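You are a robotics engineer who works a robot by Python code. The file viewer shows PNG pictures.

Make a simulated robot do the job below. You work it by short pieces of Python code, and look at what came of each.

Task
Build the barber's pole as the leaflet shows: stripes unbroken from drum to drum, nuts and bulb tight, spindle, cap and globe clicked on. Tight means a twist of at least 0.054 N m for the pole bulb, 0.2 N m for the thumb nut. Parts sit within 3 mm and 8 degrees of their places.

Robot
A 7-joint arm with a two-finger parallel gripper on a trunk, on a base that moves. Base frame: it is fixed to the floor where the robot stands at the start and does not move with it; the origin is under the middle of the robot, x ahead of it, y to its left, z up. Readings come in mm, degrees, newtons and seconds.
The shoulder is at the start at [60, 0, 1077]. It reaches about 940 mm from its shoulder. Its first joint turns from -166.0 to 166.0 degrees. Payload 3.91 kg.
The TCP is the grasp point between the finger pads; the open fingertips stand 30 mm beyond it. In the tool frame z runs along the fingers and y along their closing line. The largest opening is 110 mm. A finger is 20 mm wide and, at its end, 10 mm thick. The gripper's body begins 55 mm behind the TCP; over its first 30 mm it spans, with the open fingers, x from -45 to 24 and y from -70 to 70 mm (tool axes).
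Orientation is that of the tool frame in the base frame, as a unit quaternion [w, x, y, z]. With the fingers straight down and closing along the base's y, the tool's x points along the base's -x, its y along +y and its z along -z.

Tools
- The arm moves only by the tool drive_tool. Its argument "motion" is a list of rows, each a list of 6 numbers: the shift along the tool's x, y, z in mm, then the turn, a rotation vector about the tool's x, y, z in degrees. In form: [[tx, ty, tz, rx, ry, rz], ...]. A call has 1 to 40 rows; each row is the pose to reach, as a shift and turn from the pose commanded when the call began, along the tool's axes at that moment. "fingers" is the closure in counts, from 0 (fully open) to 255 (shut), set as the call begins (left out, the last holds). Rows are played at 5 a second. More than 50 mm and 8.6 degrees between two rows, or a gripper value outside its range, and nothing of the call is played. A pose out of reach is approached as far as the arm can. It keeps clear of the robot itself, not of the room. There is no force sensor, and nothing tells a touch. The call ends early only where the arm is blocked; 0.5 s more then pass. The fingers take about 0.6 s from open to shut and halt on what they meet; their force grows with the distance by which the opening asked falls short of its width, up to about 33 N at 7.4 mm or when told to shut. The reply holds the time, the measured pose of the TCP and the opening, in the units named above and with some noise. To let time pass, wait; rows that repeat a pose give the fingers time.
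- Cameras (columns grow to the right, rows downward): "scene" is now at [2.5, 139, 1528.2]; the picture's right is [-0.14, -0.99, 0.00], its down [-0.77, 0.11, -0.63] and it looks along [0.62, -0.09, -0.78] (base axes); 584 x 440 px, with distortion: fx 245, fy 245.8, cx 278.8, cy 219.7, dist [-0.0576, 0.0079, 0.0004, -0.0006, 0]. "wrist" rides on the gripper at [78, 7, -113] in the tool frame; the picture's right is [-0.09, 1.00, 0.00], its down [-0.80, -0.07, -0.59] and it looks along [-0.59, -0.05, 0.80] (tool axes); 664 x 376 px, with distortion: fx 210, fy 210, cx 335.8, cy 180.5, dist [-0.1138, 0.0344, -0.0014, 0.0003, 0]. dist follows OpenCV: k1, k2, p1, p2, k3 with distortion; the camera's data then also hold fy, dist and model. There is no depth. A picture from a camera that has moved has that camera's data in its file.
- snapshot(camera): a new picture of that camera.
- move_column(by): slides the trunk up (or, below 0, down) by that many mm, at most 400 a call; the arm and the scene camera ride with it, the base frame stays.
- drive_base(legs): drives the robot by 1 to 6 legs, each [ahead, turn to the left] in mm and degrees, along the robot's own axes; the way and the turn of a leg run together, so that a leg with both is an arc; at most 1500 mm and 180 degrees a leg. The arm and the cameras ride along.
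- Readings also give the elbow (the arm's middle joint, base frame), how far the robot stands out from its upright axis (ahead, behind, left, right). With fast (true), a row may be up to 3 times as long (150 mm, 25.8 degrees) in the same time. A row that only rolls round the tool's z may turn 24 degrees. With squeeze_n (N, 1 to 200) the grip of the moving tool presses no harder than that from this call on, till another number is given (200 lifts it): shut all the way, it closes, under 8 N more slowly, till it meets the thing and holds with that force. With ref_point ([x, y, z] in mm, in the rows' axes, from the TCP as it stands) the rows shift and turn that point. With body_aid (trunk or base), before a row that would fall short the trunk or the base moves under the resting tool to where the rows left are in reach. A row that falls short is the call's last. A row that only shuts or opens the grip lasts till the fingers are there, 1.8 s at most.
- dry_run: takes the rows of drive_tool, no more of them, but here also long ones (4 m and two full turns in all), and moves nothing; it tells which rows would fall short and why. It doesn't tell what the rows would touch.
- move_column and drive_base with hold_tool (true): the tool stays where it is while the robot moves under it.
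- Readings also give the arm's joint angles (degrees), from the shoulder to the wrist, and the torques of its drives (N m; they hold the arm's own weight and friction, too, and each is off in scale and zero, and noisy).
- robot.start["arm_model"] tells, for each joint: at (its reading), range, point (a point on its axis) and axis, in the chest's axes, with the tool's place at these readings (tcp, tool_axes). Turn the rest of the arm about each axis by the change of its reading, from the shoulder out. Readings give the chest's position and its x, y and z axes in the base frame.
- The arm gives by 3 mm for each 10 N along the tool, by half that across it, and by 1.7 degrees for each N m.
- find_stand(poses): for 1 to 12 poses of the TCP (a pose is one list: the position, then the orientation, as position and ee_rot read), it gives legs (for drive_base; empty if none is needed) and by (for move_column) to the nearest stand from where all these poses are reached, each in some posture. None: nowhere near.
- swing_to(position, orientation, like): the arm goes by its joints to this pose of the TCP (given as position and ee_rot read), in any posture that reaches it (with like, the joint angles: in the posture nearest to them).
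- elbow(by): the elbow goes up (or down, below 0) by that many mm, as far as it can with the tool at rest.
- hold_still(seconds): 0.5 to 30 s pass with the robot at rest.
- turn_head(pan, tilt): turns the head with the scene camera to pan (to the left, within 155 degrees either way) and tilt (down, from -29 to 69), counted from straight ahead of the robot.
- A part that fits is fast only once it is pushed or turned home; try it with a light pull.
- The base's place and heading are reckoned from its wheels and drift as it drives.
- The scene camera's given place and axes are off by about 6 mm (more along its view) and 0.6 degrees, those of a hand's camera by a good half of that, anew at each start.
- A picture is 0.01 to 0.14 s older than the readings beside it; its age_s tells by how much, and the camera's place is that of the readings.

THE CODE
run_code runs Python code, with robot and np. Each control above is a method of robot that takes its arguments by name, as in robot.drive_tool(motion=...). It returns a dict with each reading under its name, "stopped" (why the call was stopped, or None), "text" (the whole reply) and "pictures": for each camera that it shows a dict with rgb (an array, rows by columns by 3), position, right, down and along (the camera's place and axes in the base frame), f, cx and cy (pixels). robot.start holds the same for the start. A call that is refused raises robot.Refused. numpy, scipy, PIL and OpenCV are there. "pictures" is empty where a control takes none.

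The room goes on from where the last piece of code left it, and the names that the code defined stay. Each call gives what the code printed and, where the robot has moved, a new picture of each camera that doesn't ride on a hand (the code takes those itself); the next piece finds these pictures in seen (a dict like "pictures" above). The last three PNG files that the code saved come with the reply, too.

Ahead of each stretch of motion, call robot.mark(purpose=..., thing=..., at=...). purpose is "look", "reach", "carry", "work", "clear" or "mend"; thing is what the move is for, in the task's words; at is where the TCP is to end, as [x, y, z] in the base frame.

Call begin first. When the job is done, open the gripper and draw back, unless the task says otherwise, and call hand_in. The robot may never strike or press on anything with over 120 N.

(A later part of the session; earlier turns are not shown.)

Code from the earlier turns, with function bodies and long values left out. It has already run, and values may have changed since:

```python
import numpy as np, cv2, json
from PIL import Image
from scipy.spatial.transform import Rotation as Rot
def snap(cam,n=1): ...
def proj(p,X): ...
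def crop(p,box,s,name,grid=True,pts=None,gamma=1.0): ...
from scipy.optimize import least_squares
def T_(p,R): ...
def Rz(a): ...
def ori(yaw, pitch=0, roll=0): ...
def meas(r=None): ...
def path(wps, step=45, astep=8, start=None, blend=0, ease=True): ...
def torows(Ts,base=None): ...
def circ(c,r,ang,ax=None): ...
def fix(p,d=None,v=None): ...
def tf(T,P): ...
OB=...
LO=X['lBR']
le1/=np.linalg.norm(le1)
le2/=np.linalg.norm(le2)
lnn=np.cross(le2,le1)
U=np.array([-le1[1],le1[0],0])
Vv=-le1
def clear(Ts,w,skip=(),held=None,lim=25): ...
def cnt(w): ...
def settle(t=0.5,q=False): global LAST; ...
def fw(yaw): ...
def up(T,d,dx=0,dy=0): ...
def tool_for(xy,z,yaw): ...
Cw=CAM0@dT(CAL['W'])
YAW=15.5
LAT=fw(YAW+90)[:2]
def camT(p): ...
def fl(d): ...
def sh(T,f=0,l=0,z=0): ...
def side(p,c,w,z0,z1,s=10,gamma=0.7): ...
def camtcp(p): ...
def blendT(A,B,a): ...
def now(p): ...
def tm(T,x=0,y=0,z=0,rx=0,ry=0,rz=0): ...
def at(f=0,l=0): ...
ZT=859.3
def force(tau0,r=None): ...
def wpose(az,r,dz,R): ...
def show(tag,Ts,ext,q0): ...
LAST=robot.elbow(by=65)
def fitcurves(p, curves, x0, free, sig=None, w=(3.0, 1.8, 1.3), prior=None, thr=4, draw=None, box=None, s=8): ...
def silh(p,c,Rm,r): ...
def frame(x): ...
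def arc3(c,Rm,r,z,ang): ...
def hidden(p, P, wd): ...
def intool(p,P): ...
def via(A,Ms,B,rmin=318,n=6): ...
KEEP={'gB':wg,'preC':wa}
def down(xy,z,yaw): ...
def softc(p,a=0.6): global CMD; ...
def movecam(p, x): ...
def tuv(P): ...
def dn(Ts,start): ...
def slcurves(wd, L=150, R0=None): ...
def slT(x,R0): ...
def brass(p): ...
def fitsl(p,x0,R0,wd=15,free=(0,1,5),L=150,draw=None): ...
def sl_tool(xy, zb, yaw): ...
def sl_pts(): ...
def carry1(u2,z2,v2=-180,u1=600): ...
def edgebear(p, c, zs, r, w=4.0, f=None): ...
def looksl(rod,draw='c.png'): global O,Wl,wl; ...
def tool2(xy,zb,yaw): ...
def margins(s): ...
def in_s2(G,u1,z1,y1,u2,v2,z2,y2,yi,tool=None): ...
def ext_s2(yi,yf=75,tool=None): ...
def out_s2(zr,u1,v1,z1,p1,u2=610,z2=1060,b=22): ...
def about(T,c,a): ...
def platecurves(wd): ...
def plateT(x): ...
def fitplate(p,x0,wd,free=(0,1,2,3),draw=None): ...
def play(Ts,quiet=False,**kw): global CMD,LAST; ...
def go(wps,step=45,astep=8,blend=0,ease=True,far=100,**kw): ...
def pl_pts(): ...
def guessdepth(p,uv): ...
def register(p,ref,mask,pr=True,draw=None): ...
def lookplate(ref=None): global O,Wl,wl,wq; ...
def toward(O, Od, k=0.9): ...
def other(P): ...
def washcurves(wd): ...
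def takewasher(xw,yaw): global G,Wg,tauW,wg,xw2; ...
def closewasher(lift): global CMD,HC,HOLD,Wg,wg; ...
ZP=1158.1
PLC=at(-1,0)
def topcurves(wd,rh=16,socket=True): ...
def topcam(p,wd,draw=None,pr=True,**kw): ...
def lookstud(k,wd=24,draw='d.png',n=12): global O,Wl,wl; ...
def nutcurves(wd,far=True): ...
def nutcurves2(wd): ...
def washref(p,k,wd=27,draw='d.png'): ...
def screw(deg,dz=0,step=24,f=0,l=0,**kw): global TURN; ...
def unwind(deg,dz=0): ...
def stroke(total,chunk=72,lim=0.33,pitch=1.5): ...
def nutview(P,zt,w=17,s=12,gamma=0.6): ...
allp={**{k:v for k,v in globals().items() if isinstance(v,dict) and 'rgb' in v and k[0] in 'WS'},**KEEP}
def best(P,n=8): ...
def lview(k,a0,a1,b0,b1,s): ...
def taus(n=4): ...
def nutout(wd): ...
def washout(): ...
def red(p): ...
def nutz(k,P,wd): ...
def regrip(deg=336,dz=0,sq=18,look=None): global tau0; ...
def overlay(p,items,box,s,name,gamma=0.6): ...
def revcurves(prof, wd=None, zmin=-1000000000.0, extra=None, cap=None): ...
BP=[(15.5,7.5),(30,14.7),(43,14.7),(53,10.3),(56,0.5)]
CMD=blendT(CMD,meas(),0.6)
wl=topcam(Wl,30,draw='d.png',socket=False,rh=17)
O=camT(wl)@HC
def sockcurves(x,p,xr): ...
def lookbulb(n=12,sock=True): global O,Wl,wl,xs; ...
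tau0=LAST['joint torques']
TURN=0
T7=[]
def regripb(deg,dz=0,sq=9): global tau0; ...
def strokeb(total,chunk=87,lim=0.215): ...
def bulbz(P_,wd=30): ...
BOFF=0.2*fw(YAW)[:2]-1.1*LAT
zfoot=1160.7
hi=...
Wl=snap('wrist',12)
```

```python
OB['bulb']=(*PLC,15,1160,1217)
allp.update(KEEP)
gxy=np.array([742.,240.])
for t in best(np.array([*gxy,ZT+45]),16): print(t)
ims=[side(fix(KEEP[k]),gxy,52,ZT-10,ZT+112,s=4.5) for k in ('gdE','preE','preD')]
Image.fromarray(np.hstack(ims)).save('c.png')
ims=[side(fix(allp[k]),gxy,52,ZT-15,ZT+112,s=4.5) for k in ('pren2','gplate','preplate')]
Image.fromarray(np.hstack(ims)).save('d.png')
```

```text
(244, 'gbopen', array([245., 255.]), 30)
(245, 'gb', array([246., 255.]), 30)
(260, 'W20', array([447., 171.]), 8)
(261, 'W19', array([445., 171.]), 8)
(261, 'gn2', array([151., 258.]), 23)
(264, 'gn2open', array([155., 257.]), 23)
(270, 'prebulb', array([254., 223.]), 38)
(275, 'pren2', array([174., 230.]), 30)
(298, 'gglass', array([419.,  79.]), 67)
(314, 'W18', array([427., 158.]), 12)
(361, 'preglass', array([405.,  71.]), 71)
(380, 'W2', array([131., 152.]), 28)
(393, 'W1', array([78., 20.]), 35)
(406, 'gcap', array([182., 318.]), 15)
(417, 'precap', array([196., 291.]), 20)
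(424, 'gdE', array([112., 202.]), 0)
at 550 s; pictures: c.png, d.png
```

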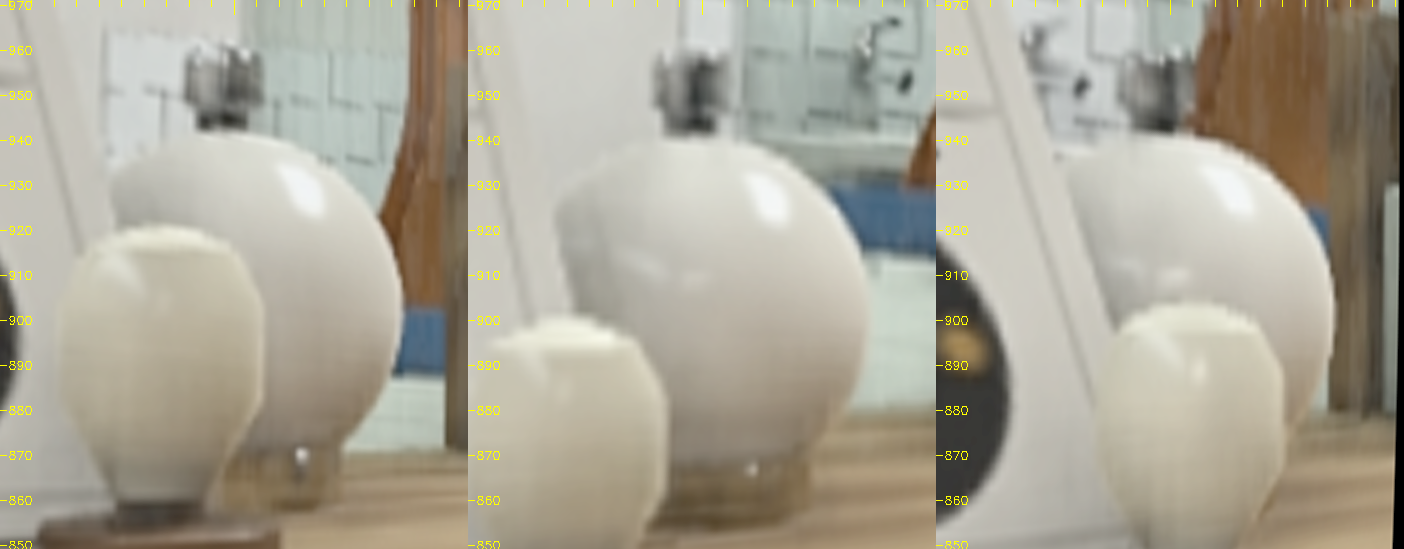

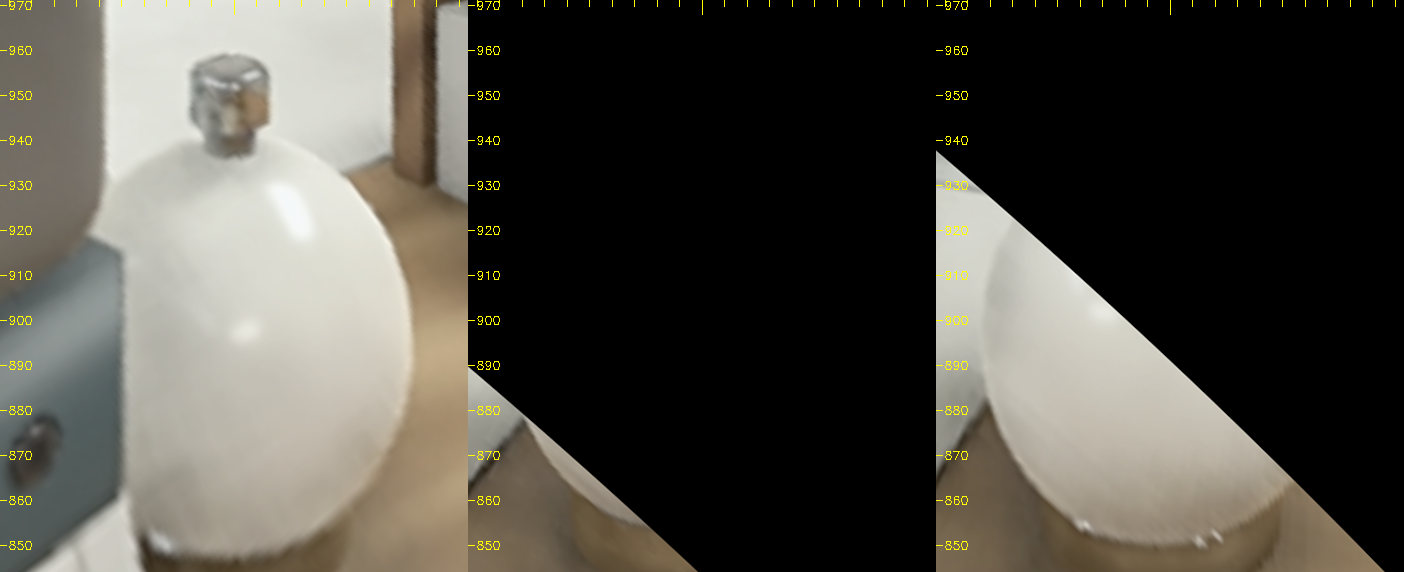

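```python
ims=[side(fix(allp[k]),gxy,52,ZT-10,ZT+112,s=6) for k in ('W20','W18')]
Image.fromarray(np.hstack(ims)).save('c.png')
def sphcurves(wd=None,keep=None):
  def curves(x,p,xr):
    c=np.array(x[:3]); d=c-p['position']; D=np.linalg.norm(d); ax=d/D; e1=np.cross(ax,[0,0,1.]); e1/=np.linalg.norm(e1); e2=np.cross(e1,ax); R_=x[3]
    a=np.radians(np.arange(0,360,2.5)); rr=R_*np.sqrt(1-(R_/D)**2); cc=c-ax*R_*R_/D
    P=cc+rr*(np.outer(np.cos(a),e1)+np.outer(np.sin(a),e2)); T=-np.outer(np.sin(a),e1)+np.outer(np.cos(a),e2); m=np.ones(len(a),bool)
    if xr is None:
        m&=~hidden(p,P,wd)&(P[:,2]>c[2]-0.72*R_)
        if keep is not None: m&=keep(np.degrees(a),P)
    return [(P,T,m)]
  return curves
for k in ('W20','W19','W18','pren2','gn2'):
    p=fix(allp[k]); xs_,n,e=fitcurves(p,sphcurves(42 if 'n2' in k else None),[743,243,ZT+42,40],(0,1,2),w=(5,3,1.5),draw={'W20':'d.png','pren2':'e.png'}.get(k),s=8); print(k,xs_,n,e)
print('leaflet corner',LO,'globe in leaflet axes',[(np.array([743,243,ZT+42])-LO)@v for v in (le1,le2,lnn)],'u,v',np.array([743,243,0])@U,np.array([743,243,0])@Vv)
```

```text
W20 [745.18 239.86 902.24  40.  ] 56 0.249961526208367
W19 [747.86 244.   901.01  40.  ] 66 0.2123764108334808
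W18 [747.58 242.31 899.06  40.  ] 78 0.24820676380957676
pren2 [748.11 237.56 894.54  40.  ] 29 0.10349539263431844
Traceback (most recent call last):
  File "code281", line 14, in <module>
    p=fix(allp[k]); xs_,n,e=fitcurves(p,sphcurves(42 if 'n2' in k else None),[743,243,ZT+42,40],(0,1,2),w=(5,3,1.5),draw={'W20':'d.png','pren2':'e.png'}.get(k),s=8); print(k,xs_,n,e)
                            ~~~~~~~~~^^^^^^^^^^^^^^^^^^^^^^^^^^^^^^^^^^^^^^^^^^^^^^^^^^^^^^^^^^^^^^^^^^^^^^^^^^^^^^^^^^^^^^^^^^^^^^^^^^^^^^^^^^^^^^^^^^^^^^^^^^^^^^^
  File "code79", line 16, in fitcurves
    sol=least_squares(f,x[free],loss='cauchy',f_scale=1.2); x[free]=sol.x
  File "code79", line 14, in f
    r=((proj(p,Q[ok])-e[ok])*n[ok]).sum(1)/0.25
        ~~~~^^^^^^^^^
  File "code2", line 25, in proj
    uv=uv.reshape(-1,2); return uv[0] if len(uv)==1 else uv
       ^^^^^^^^^^
AttributeError: 'NoneType' object has no attribute 'reshape'
at 550 s; pictures: c.png, d.png, e.png
```

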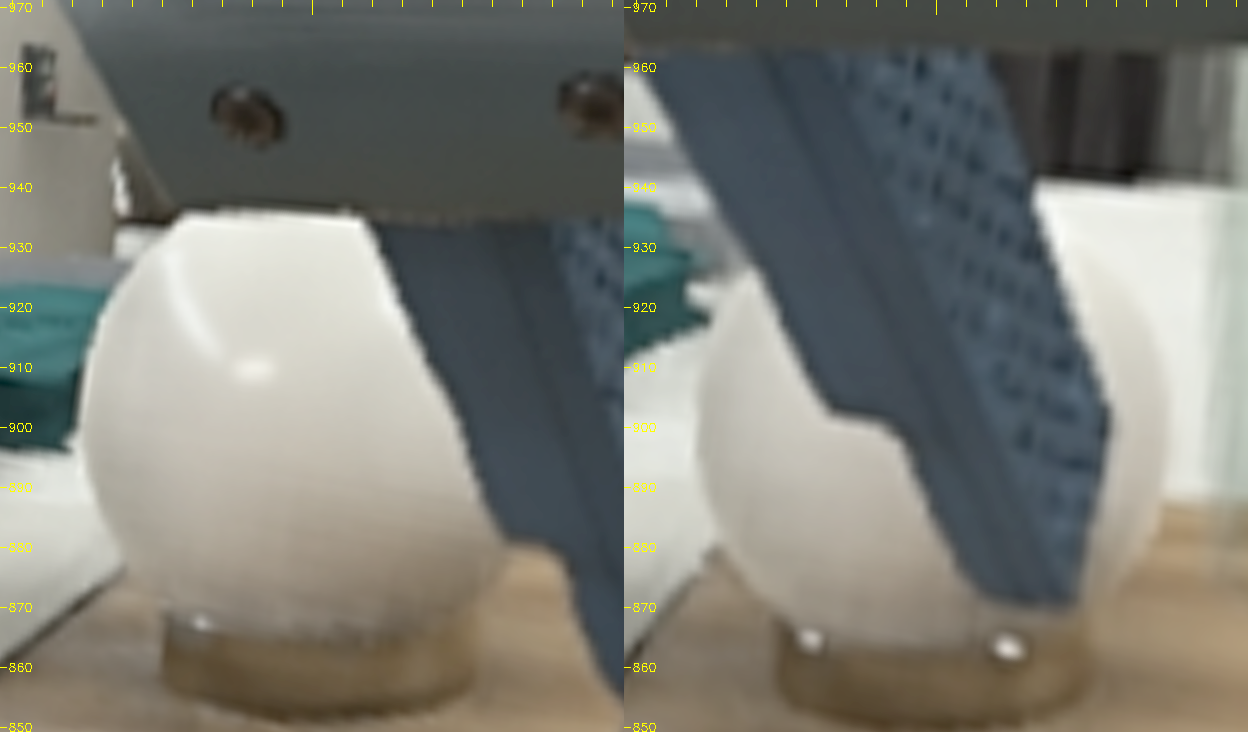

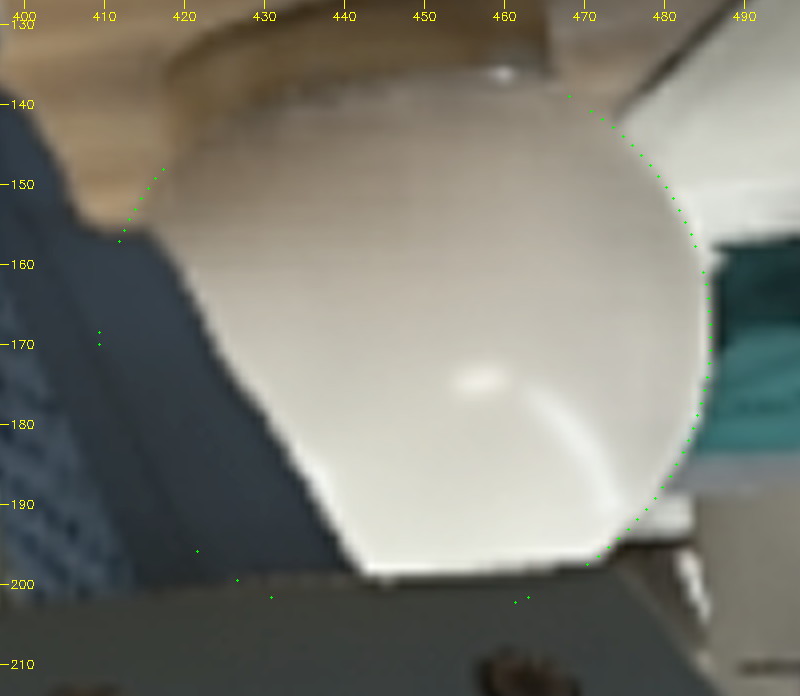

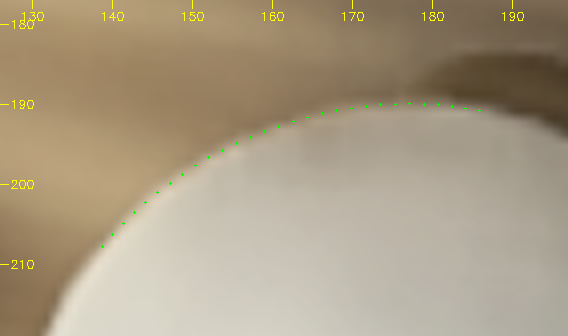

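```python
gxy=np.array([742.,242.]); GC=np.array([*gxy,ZT+42]); OB['globe']=(*gxy,40,ZT,ZT+100)
y0=np.degrees(np.arctan2(-CMD[1,0],-CMD[0,0])); print(y0,LAST['joint angles'])
def gpose(C,yaw,pit,dz=12): R=ori(yaw,pit); return T_(C-dz*R[:,2],R)
for yg,pit in ((102,15),(102,20),(95,15),(90,18)):
    Gg=gpose(GC,yg,pit); Pre=tm(Gg,z=-62)
    A=up(CMD,62); M0=down(at(-15,140),1275,y0+35)
    W1_=wpose(2,360,190,ori(y0+35+(yg-y0-35)*0.55,pit*0.5))
    Ts=[A,M0]+via(M0,[W1_],tm(Gg,z=-120),rmin=330)+[Pre]
    s=show((yg,pit),dn(Ts,CMD),[Gg],LAST['joint angles']); clear(dn(Ts+[Gg],CMD)[6:],98,skip=('table','globe'),lim=30)
    E=gpose(np.array([*PLC,1160.5+42]),yg+3,pit); A2=up(Gg,20); A3=tm(A2,z=-100); M1=gpose(np.array([*at(-20,150),1275]),yg+3,pit)
    T2=[A2,A3]+via(A3,[wpose(0,380,200,ori(yg+2,pit))],M1,rmin=330)+[up(E,72),E]
    show('   carry',dn(T2,Gg),[up(E,-5)],s[-1,:7]); clear(dn(T2,Gg),80,skip=('table','globe','bulb'),lim=25)
```

```text
-63.99996129923423 [38.2, 22.7, -24.5, 88.0, 9.4, 71.5, 11.3]
(102, 15) L 879 end [ -3.  46.  21.  93.  -1.  38. -72.] ext [  -6.   53.   20.   91.   -3.   33.  -71.  576.    8. 1357.] j2 1..53 j4max 124 err 0.1
clear 79 {('body', 'leaflet'): (20.6, 78)}
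   carry L 979 end [  61.   29.    2.   76.    6.   88. -153.] ext [  61.   29.    2.   77.    6.   87. -153.  414. -265. 1469.] j2 5..52 j4max 120 err 0.0
clear 83 {('body', 'leaflet'): (20.8, 0), ('finger', 'top'): (22.2, 82), ('finger', 'ring'): (23.3, 82)}
(102, 20) L 873 end [  1.  47.  23.  94.   5.  36. -79.] ext [  -2.   54.   22.   92.    4.   31.  -79.  583.   -8. 1354.] j2 1..54 j4max 125 err 0.1
clear 79 {('body', 'leaflet'): (27.4, 78), ('cam', 'cups'): (24.0, 78)}
   carry L 984 end [  63.   32.    5.   73.    7.   93. -153.] ext [  63.   32.    5.   73.    7.   92. -153.  418. -282. 1458.] j2 6..52 j4max 120 err 0.0
clear 84 {('finger', 'top'): (21.9, 83), ('finger', 'ring'): (22.9, 83)}
(95, 15) L 876 end [ -3.  45.  21.  95.  -2.  36. -65.] ext [  -6.   52.   19.   93.   -3.   30.  -64.  573.    9. 1361.] j2 1..52 j4max 124 err 0.1
clear 77 {('body', 'leaflet'): (19.2, 76), ('finger', 'leaflet'): (24.7, 76)}
   carry L 976 end [  61.   29.    2.   77.    8.   87. -147.] ext [  61.   29.    2.   78.    8.   86. -147.  411. -263. 1472.] j2 4..51 j4max 120 err 0.0
clear 83 {('body', 'leaflet'): (20.1, 0), ('finger', 'top'): (22.2, 82), ('finger', 'ring'): (23.3, 82)}
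(90, 18) L 870 end [ -1.  45.  22.  98.   2.  31. -64.] ext [  -5.   52.   20.   95.    1.   26.  -63.  574.    1. 1364.] j2 1..52 j4max 125 err 0.1
clear 77 {('finger', 'leaflet'): (19.1, 76), ('body', 'leaflet'): (21.8, 76)}
   carry L 975 end [  63.   30.    3.   76.   10.   88. -143.] ext [  63.   30.    3.   77.   10.   88. -143.  409. -272. 1468.] j2 5..51 j4max 120 err 0.0
clear 83 {('finger', 'leaflet'): (21.1, 0), ('body', 'leaflet'): (23.3, 0), ('finger', 'top'): (22.0, 82), ('finger', 'ring'): (23.0, 82)}
at 550 s; pictures: none, as the robot has not moved
```

```python
robot.mark(purpose='clear',thing='pole bulb',at=[float(v) for v in up(CMD,62)[:3,3]])
play([CMD]*2,fingers=cnt(44),quiet=True); CMD=blendT(CMD,meas(),0.6)
Wl=snap('wrist',12); KEEP['b_done']=Wl
yg,pit=102,17; Gg=gpose(GC,yg,pit); Pre=tm(Gg,z=-66)
robot.mark(purpose='reach',thing='globe',at=[float(v) for v in Gg[:3,3]])
A=up(CMD,60); M0=down(at(-15,140),1275,y0+35)
W1_=wpose(2,360,190,ori(y0+35+(yg-y0-35)*0.6,pit*0.5))
Ts=[A,M0]+via(M0,[W1_],tm(Gg,z=-125),rmin=330)+[Pre]
P=path(Ts,step=42,astep=8,blend=18)
print(clear(dn(P,CMD)[4:],98,skip=('table',),lim=30), clear(dn(P,CMD)[:5],98,skip=('table','bulb'),lim=30))
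d=robot.dry_run(motion=torows(P)); print(len(P),d['text'][:300])
```

```text
clear 73 {('finger', 'globe'): (9.2, 72)}
clear 5 {}
{('finger', 'globe'): (9.2, 72)} {}
25 every row is in reach
at 551 s; pictures: scene
```

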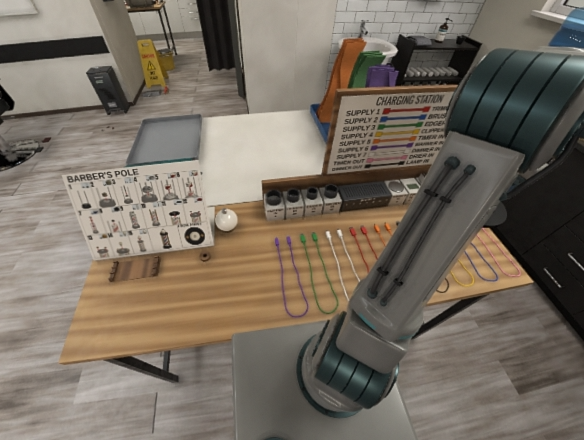

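```python
play(P,fingers=cnt(98),quiet=True); settle()
Wa=snap('wrist',12); wa=fix(Wa); print('cam err',camtcp(wa)[:3,3]-Pre[:3,3]); KEEP['preglobe']=Wa
Image.fromarray(Wa['rgb']).resize((1328,752),Image.BICUBIC).save('w.png')
xg,n,e=fitcurves(wa,sphcurves(98),[*GC,39.5],(0,1,3),w=(6,3,1.5),draw='c.png',s=8); print(xg,n,e,intool(wa,xg[:3]))
```

```text
t 557.1 pos [748.  222.3 973.4] err [ 1.26  2.61 -2.49] aerr [ 0.04 -0.19  0.29] grip 97.8 stopped None
  q [-2.5, 46.1, 20.5, 93.3, 2.7, 37.6, -76.3] tau [-0.38, -22.85, 3.76, -6.55, 0.18, -0.15, 0.13] chest [210.4, -113.8, 1156.2] elbow [556.5, -20.7, 1395.1]
cam err [ 0.1   2.58 -2.54]
[740.05 244.29 901.3   39.96] 136 0.10275216151902067 [-0.95  2.28 75.61]
at 557 s; pictures: scene, w.png, c.png
```

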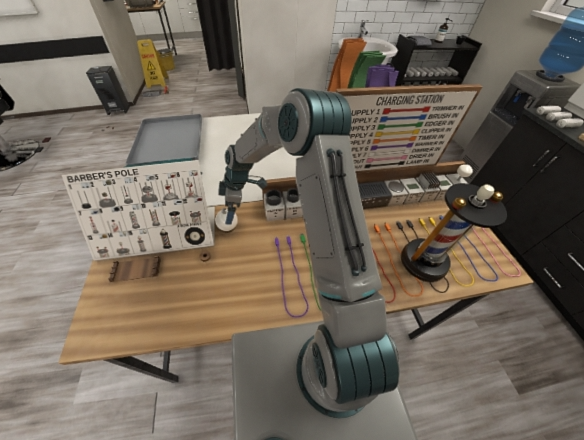

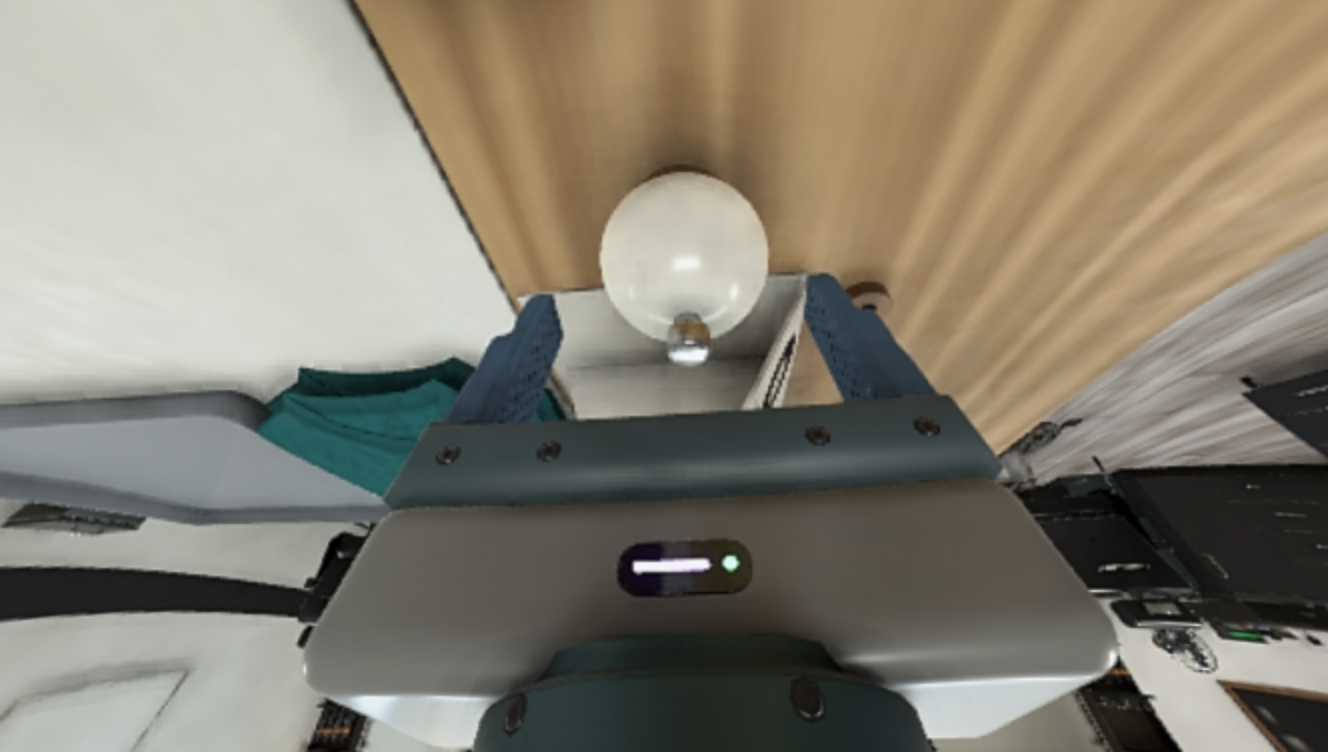

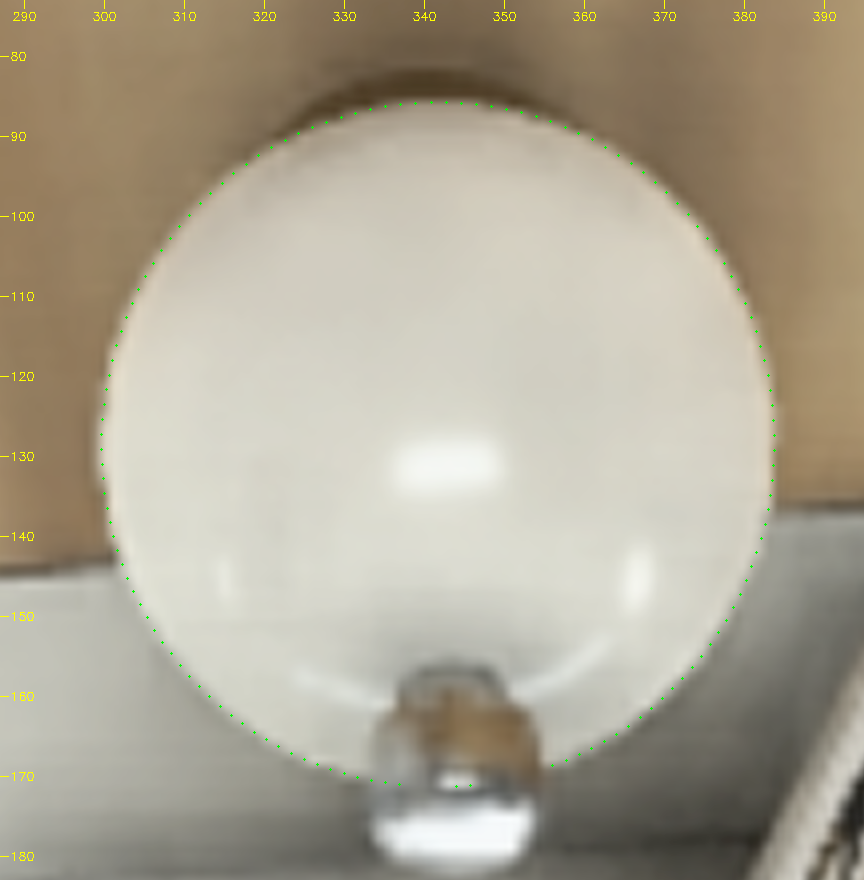

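```python
def onplane(p,uv,z):
    f=lambda y: np.array(proj(p,np.array([[y[0],y[1],z]]*2)))[0]-uv
    return np.r_[least_squares(f,gxy).x,z]
ed=[onplane(wa,np.array(uv),ZT+1) for uv in ((395,137),(290,145))]
vs=[(q-xg[:3])@Vv for q in ed]; print('leaflet edge left of globe centre',np.round(vs,1))
assert min(vs)>42
softc(wa,0.75); tauW=LAST['joint torques']
GC=xg[:3].copy(); G=gpose(GC,yg,pit)
clear([tm(G,z=-40),G],98,skip=('table','globe'),lim=35)
go([tm(G,z=-42),G],step=16,astep=8,far=75,quiet=True); settle()
Wg=snap('wrist',12); wg=fix(Wg); print('cam err',camtcp(wg)[:3,3]-G[:3,3],'force',force(tauW)); KEEP['ggopen']=Wg
xg2,n,e=fitcurves(wg,sphcurves(98),[*GC,40],(0,1,2),w=(5,3,1.5),draw='c.png',s=7); print(xg2,n,e,intool(wg,xg2[:3]))
```

```text
leaflet edge left of globe centre [52.7 51.8]
clear 2 {('body', 'leaflet'): (20.7, 1), ('finger', 'leaflet'): (28.6, 1), ('cam', 'cups'): (32.7, 1)}
t 559.1 pos [739.8 238.5 913.8] err [-0.98 -2.36  1.02] aerr [-0.03 -0.28  0.28] grip 97.8 stopped None
  q [-5.2, 52.6, 19.5, 92.3, 1.6, 31.7, -75.3] tau [-0.26, -23.63, 3.79, -5.96, 0.15, -0.16, 0.12] chest [210.4, -113.7, 1156.2] elbow [575.3, 5.9, 1358.2]
cam err [-0.77 -1.75  0.29] force [-1.   -0.61  1.51]
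[740.22 243.86 899.96  40.  ] 97 0.10127072359332179 [-0.59 -1.14 13.88]
at 559 s; pictures: scene, c.png
```

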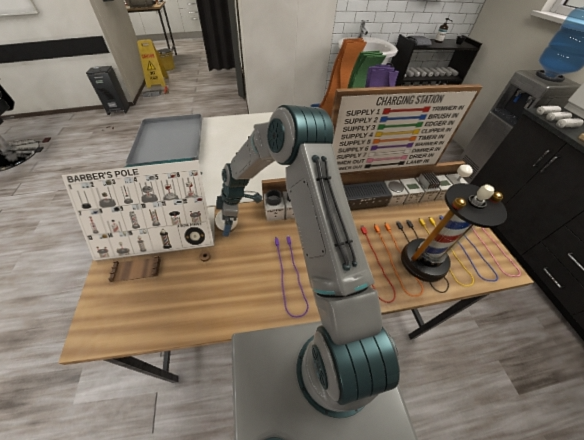

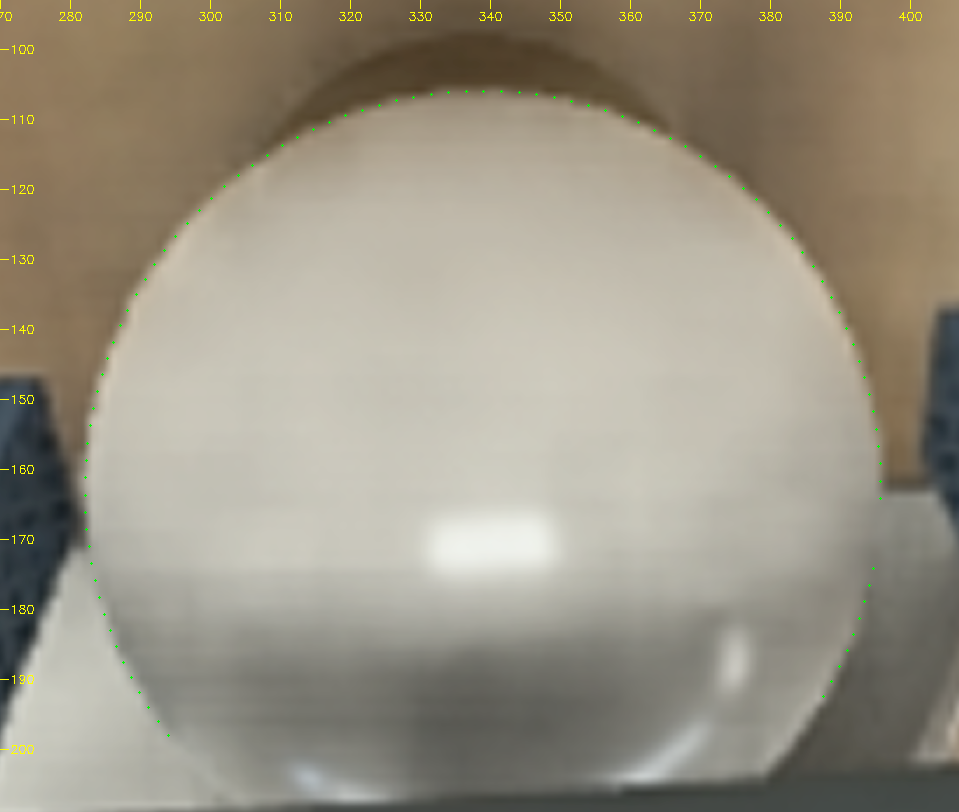

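```python
T1=tm(CMD,x=-0.5,y=-1.0,z=1.5)
play([T1]*3,fingers=255,squeeze_n=26,quiet=True); settle()
Wg=snap('wrist',12); wg=fix(Wg); Tc=camtcp(wg); print(Tc[:3,3],'force',force(tauW)); KEEP['gg']=Wg
xg2,n,e=fitcurves(wg,sphcurves(80),xg2,(0,1,2),w=(3,1.5),draw='c.png',s=7); print(xg2,n,e,intool(wg,xg2[:3]))
def neckcurves(x,p,xr):
    c,Rm=frame(x); xm=x if xr is None else xr; a0,ha,dz=silh(p,*frame(xm),26)
    return [(*arc3(c,Rm,x[6],0.3,a0+np.linspace(-50,50,60)),np.ones(60,bool))]
xk,n,e=fitcurves(wg,neckcurves,[*xg2[:2],xg2[2]-42,0,0,0,26.2],(2,),w=(4,2,1.3),draw='d.png',s=12); print(xk,n,e)
xk2,n,e=fitcurves(wg,neckcurves,xk,(2,6),w=(1.5,1.3)); print(xk2,n,e)
```

```text
t 560.5 pos [740.2 239.9 913.2] err [-1.37 -2.06  1.71] aerr [-0.06 -0.11  0.21] grip 75.3 stopped None
  q [-5.4, 52.9, 19.5, 91.8, 1.6, 32.1, -75.2] tau [-0.22, -23.36, 3.97, -6.18, 0.14, -0.23, 0.11] chest [210.3, -113.8, 1156.2] elbow [577.0, 4.8, 1354.2]
[741.43 239.7  912.67] force [-0.45 -0.25  0.91]
[740.8  242.71 900.75  40.  ] 94 0.17727648029403179 [ 0.53 -0.04 12.3 ]
[740.8  242.71 856.89   0.     0.     0.    26.2 ] 60 0.1873065063879738
[740.8  242.71 858.25   0.     0.     0.    26.88] 60 0.10593986179461884
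at 561 s; pictures: scene, c.png, d.png
```

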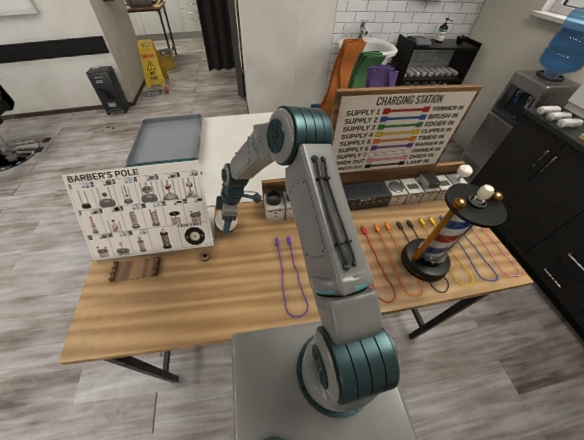

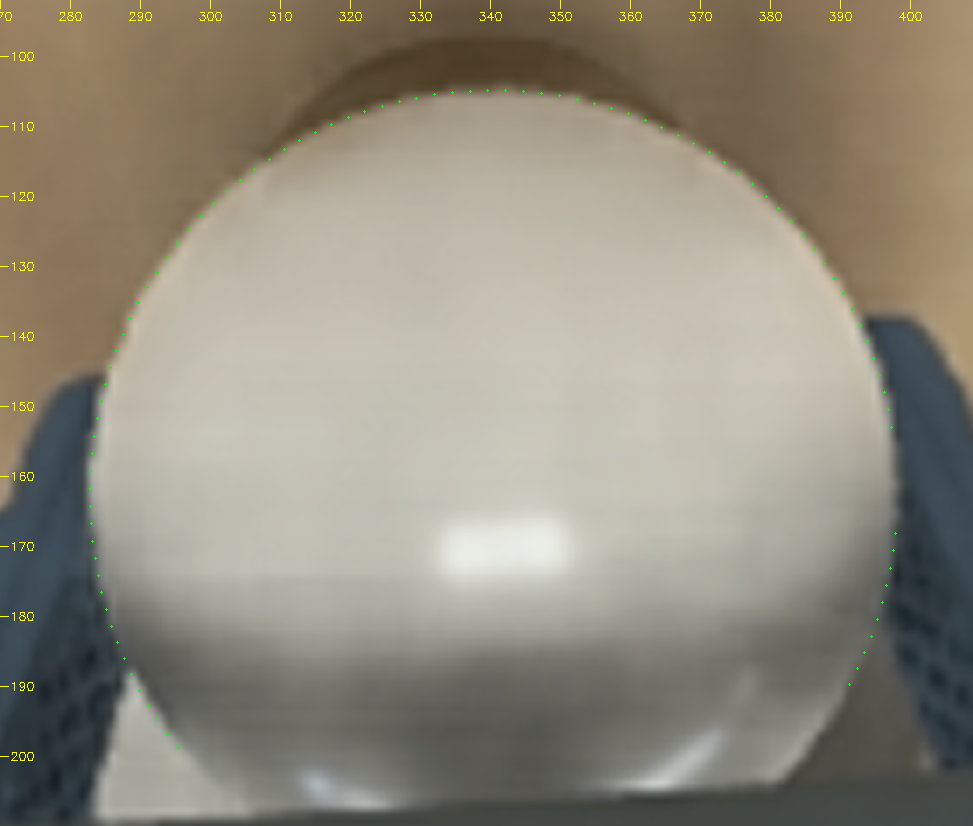

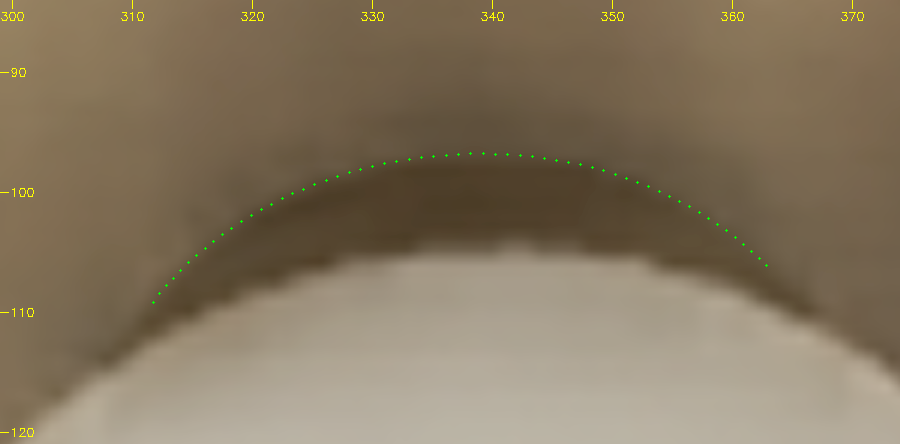

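```python
yaw=np.degrees(np.arctan2(-Tc[1,0],-Tc[0,0])); print(yaw)
HC=np.linalg.inv(camT(wg))@T_([*xg2[:2],xg2[2]-42.5],Rz(yaw)); HOLD=Cw@HC; CMD=blendT(CMD,now(wg),0.5); print(HOLD)
OB.pop('globe',None); YG=104
E=tool_for(PLC,1224,YG)
robot.mark(purpose='carry',thing='globe',at=[float(v) for v in tool_for(PLC,1160.5,YG)[:3,3]])
A2=tm(CMD,z=-14); A3=tm(CMD,z=-125); M1=tool_for(at(-20,150),1236,YG)
Ts=[A2,A3]+via(A3,[wpose(0,380,205,ori(yg+1,pit))],M1,rmin=330)+[up(E,14),E]
P=[tm(CMD,z=-5)]+path(Ts,step=40,astep=8,blend=18,start=tm(CMD,z=-5))
gp=np.vstack([circ([0,0,z],r,np.arange(0,360,15)) for z,r in ((0,27),(0,22),(12,27),(22,34),(42.5,40),(62,35),(100,9))]); held=tf(HOLD,gp)
clear(dn(P,CMD)[1:],78,skip=('table',),held=held,lim=25)
s=show('c',dn(P,CMD),[up(E,-66)],LAST['joint angles'])
d=robot.dry_run(motion=torows(P)); print(len(P),d['text'][:300])
r=play(P,quiet=True); settle(); tau0=LAST['joint torques']
Wl=snap('wrist',12); KEEP['g_pre']=Wl; Image.fromarray(Wl['rgb']).resize((1328,752),Image.BICUBIC).save('w.png')
```

```text
102.25900345542817
[[-0.96 -0.   -0.29 12.91]
 [-0.    1.    0.   -0.13]
 [ 0.29  0.   -0.96 52.96]
 [ 0.    0.    0.    1.  ]]
clear 76 {('held', 'leaflet'): (11.7, 0), ('held', 'bulb'): (9.9, 75)}
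c L 907 end [  60.   29.    0.   66.    8.  100. -152.] ext [  60.   30.    0.   75.    8.   90. -153.  419. -267. 1466.] j2 5..52 j4max 119 err 0.1
26 every row is in reach
t 566.7 pos [ 634.  -471.2 1278.5] err [-2.93 -4.37  0.08] aerr [ 0.04 -0.07 -0.48] grip 75.3 stopped None
  q [59.7, 29.4, -0.6, 65.7, 8.2, 99.9, -151.9] tau [-0.28, -20.73, 1.07, -8.59, 0.16, 0.27, 0.11] chest [210.4, -114.1, 1156.1] elbow [416.2, -264.5, 1467.7]
at 567 s; pictures: scene, w.png
```

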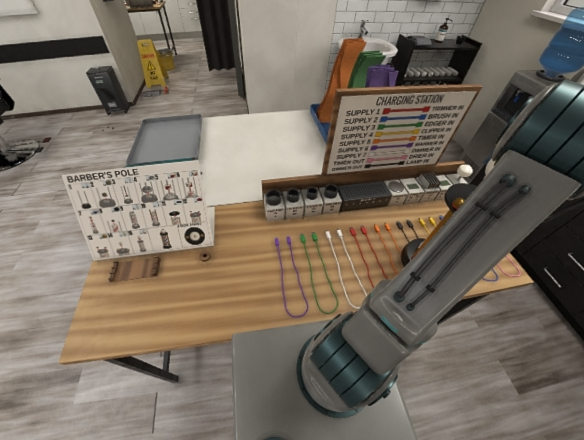

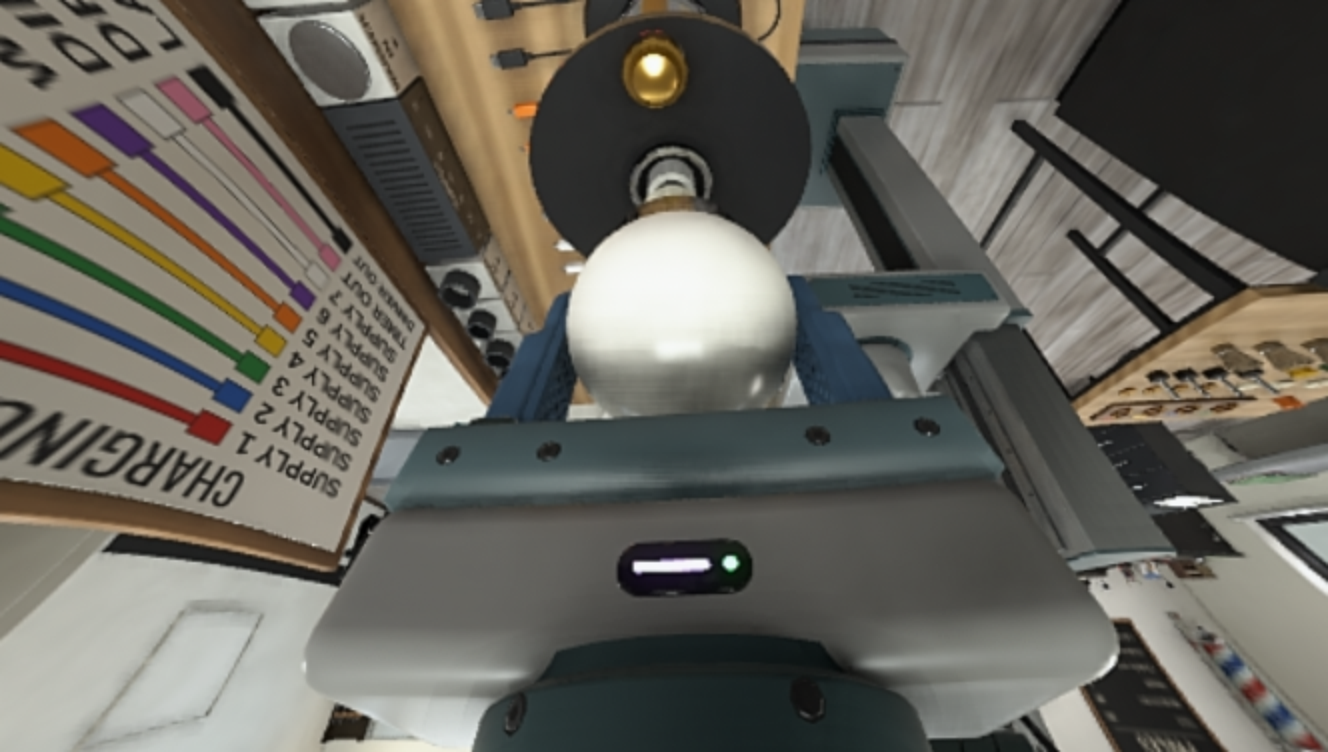

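```python
def sockfoot(x,p,xr):
    c,Rm=frame(x); xm=x if xr is None else xr; a0,ha,dz=silh(p,*frame(xm),12)
    return [(*arc3(c,Rm,12.1,0,a0+np.linspace(-70,70,40)),np.ones(40,bool))]
zz=[]
for k in ('b_pre','b_0','b_s1','b_s2','b_s3'):
    p=topcam(KEEP[k],30,socket=False,rh=17,pr=False); xx,n,e=fitcurves(p,sockfoot,[*PLC,1160.5,0,0,0],(2,),w=(3,1.5)); zz.append(xx[2])
print(np.round(zz,2)); ZSF=np.median(zz)
def globemask(p,P):
    Og=camT(p)@HC; c=tf(Og,[[0,0,42.5]])[0]; o=p['position']; d=P-o; d/=np.linalg.norm(d,axis=1)[:,None]; m=np.linalg.norm(np.cross(c-o,d),axis=1)>42.5
    for z in (0,6,12):
        q=tf(Og,[[0,0,z]])[0]; t=(q[2]-o[2])/d[:,2]; m&=np.linalg.norm(o+d*t[:,None]-q,axis=1)>29
    return m
def top2(x,p,xr):
    c,Rm=frame(x); xm=x if xr is None else xr; a0,ha,dz=silh(p,*frame(xm),73.8); out=[]
    out.append((*arc3(c,Rm,73.8,0,a0+np.linspace(ha+12,348-ha,130)),np.ones(130,bool)))
    out.append((*arc3(c,Rm,12.1,ZSF-ZP,a0+np.linspace(-70,70,30)),np.ones(30,bool)))
    if xr is None: out=[(P,T,m&~hidden(p,P,77)&globemask(p,P)) for P,T,m in out]
    return out
def lookglobe(n=12,free=(0,1,2),box=(255,0,425,150)):
    global Wl,wl,O
    Wl=snap('wrist',n); p=fix(Wl); xt,n_,e=fitcurves(p,top2,[*PLC,ZP,0,0,0],free,w=(5,2.5,1.3),draw='d.png',s=6,box=box)
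    dl=np.r_[PLC,ZP]-xt[:3]; print('camera shift',fl(dl[:2]),round(dl[2],2),n_,round(e,2)); assert np.abs(dl).max()<7
    wl=movecam(p,np.r_[dl,0,0,0]); O=camT(wl)@HC
    print('neck off centre',fl(O[:2,3]-PLC),'z %.2f'%O[2,3],'tilt',np.degrees(fl(O[:2,2])),'force',force(tau0))
    xs_,n_,e=fitcurves(wl,sphcurves(78),[*tf(O,[[0,0,42.5]])[0],40],(0,1,2),w=(3,1.5)); print('sphere in tool',intool(wl,xs_[:3]),'off centre',fl(xs_[:2]-PLC),'z-42.5 %.2f'%(xs_[2]-42.5),n_,round(e,2))
    Image.fromarray(np.vstack([crop(KEEP['gg'],(300,85,380,118),12,None,gamma=0.7),crop(Wl,(300,72,380,118),12,None,gamma=0.7,pts=proj(wl,tf(O,circ([0,0,0.3],26.9,np.arange(0,360,4)))))])).save('c.png')
lookglobe()
```

```text
[1158.03 1158.22 1158.33 1158.26 1158.36]
camera shift [ 1.83 -2.45] 1.17 102 0.13
neck off centre [-1.72 -5.33] z 1224.76 tilt [-0.05 -0.01] force [0. 0. 0.]
sphere in tool [ 0.54 -0.11 12.31] off centre [-1.7  -5.35] z-42.5 1224.74 81 0.17
at 567 s; pictures: d.png, c.png
```

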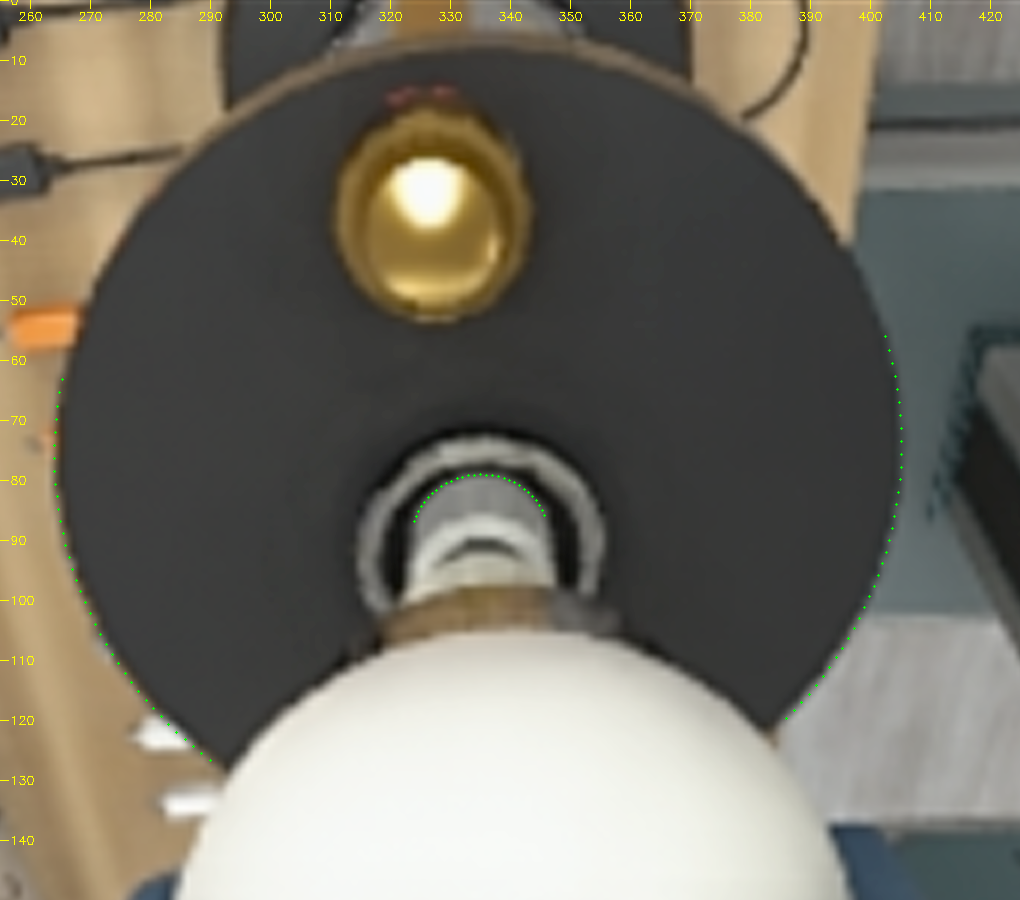

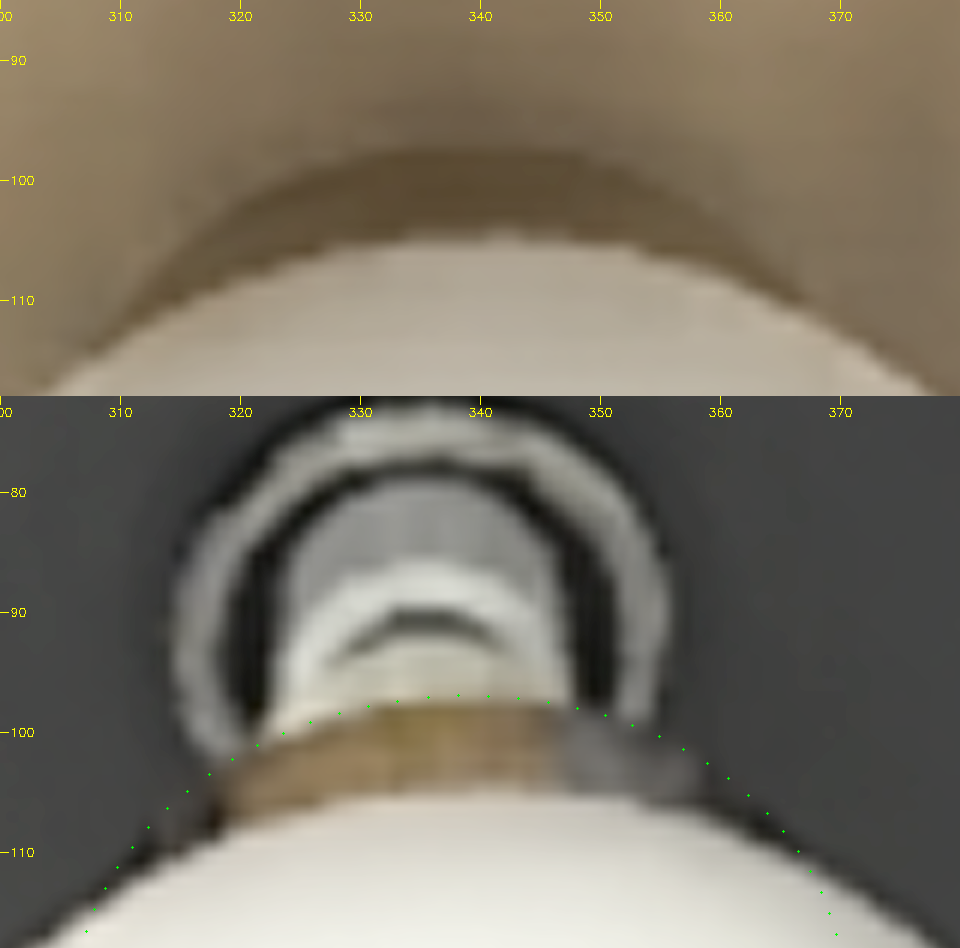

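```python
C0=sh(CMD,1.6,4.9,0)
play([up(blendT(CMD,C0,0.6),-2),up(C0,-8),up(C0,-20),up(C0,-34),up(C0,-46),up(C0,-52)],quiet=True); settle()
lookglobe(box=(235,0,445,170))
```

```text
t 568.7 pos [ 635.9 -464.3 1227.2] err [-1.26 -2.62  0.78] aerr [ 0.04 -0.07 -0.48] grip 75.3 stopped None
  q [59.3, 29.3, -0.3, 74.3, 8.1, 91.4, -152.5] tau [-0.24, -20.68, 0.93, -8.68, 0.15, 0.31, 0.12] chest [210.4, -114.1, 1156.2] elbow [419.3, -261.2, 1469.3]
camera shift [ 1.57 -0.88] -0.24 54 0.14
neck off centre [1.57 0.76] z 1173.39 tilt [-0.04 -0.09] force [-0.14 -0.05  0.03]
sphere in tool [ 0.49 -0.11 12.66] off centre [1.62 0.84] z-42.5 1173.06 81 0.11
at 569 s; pictures: scene, d.png, c.png
```

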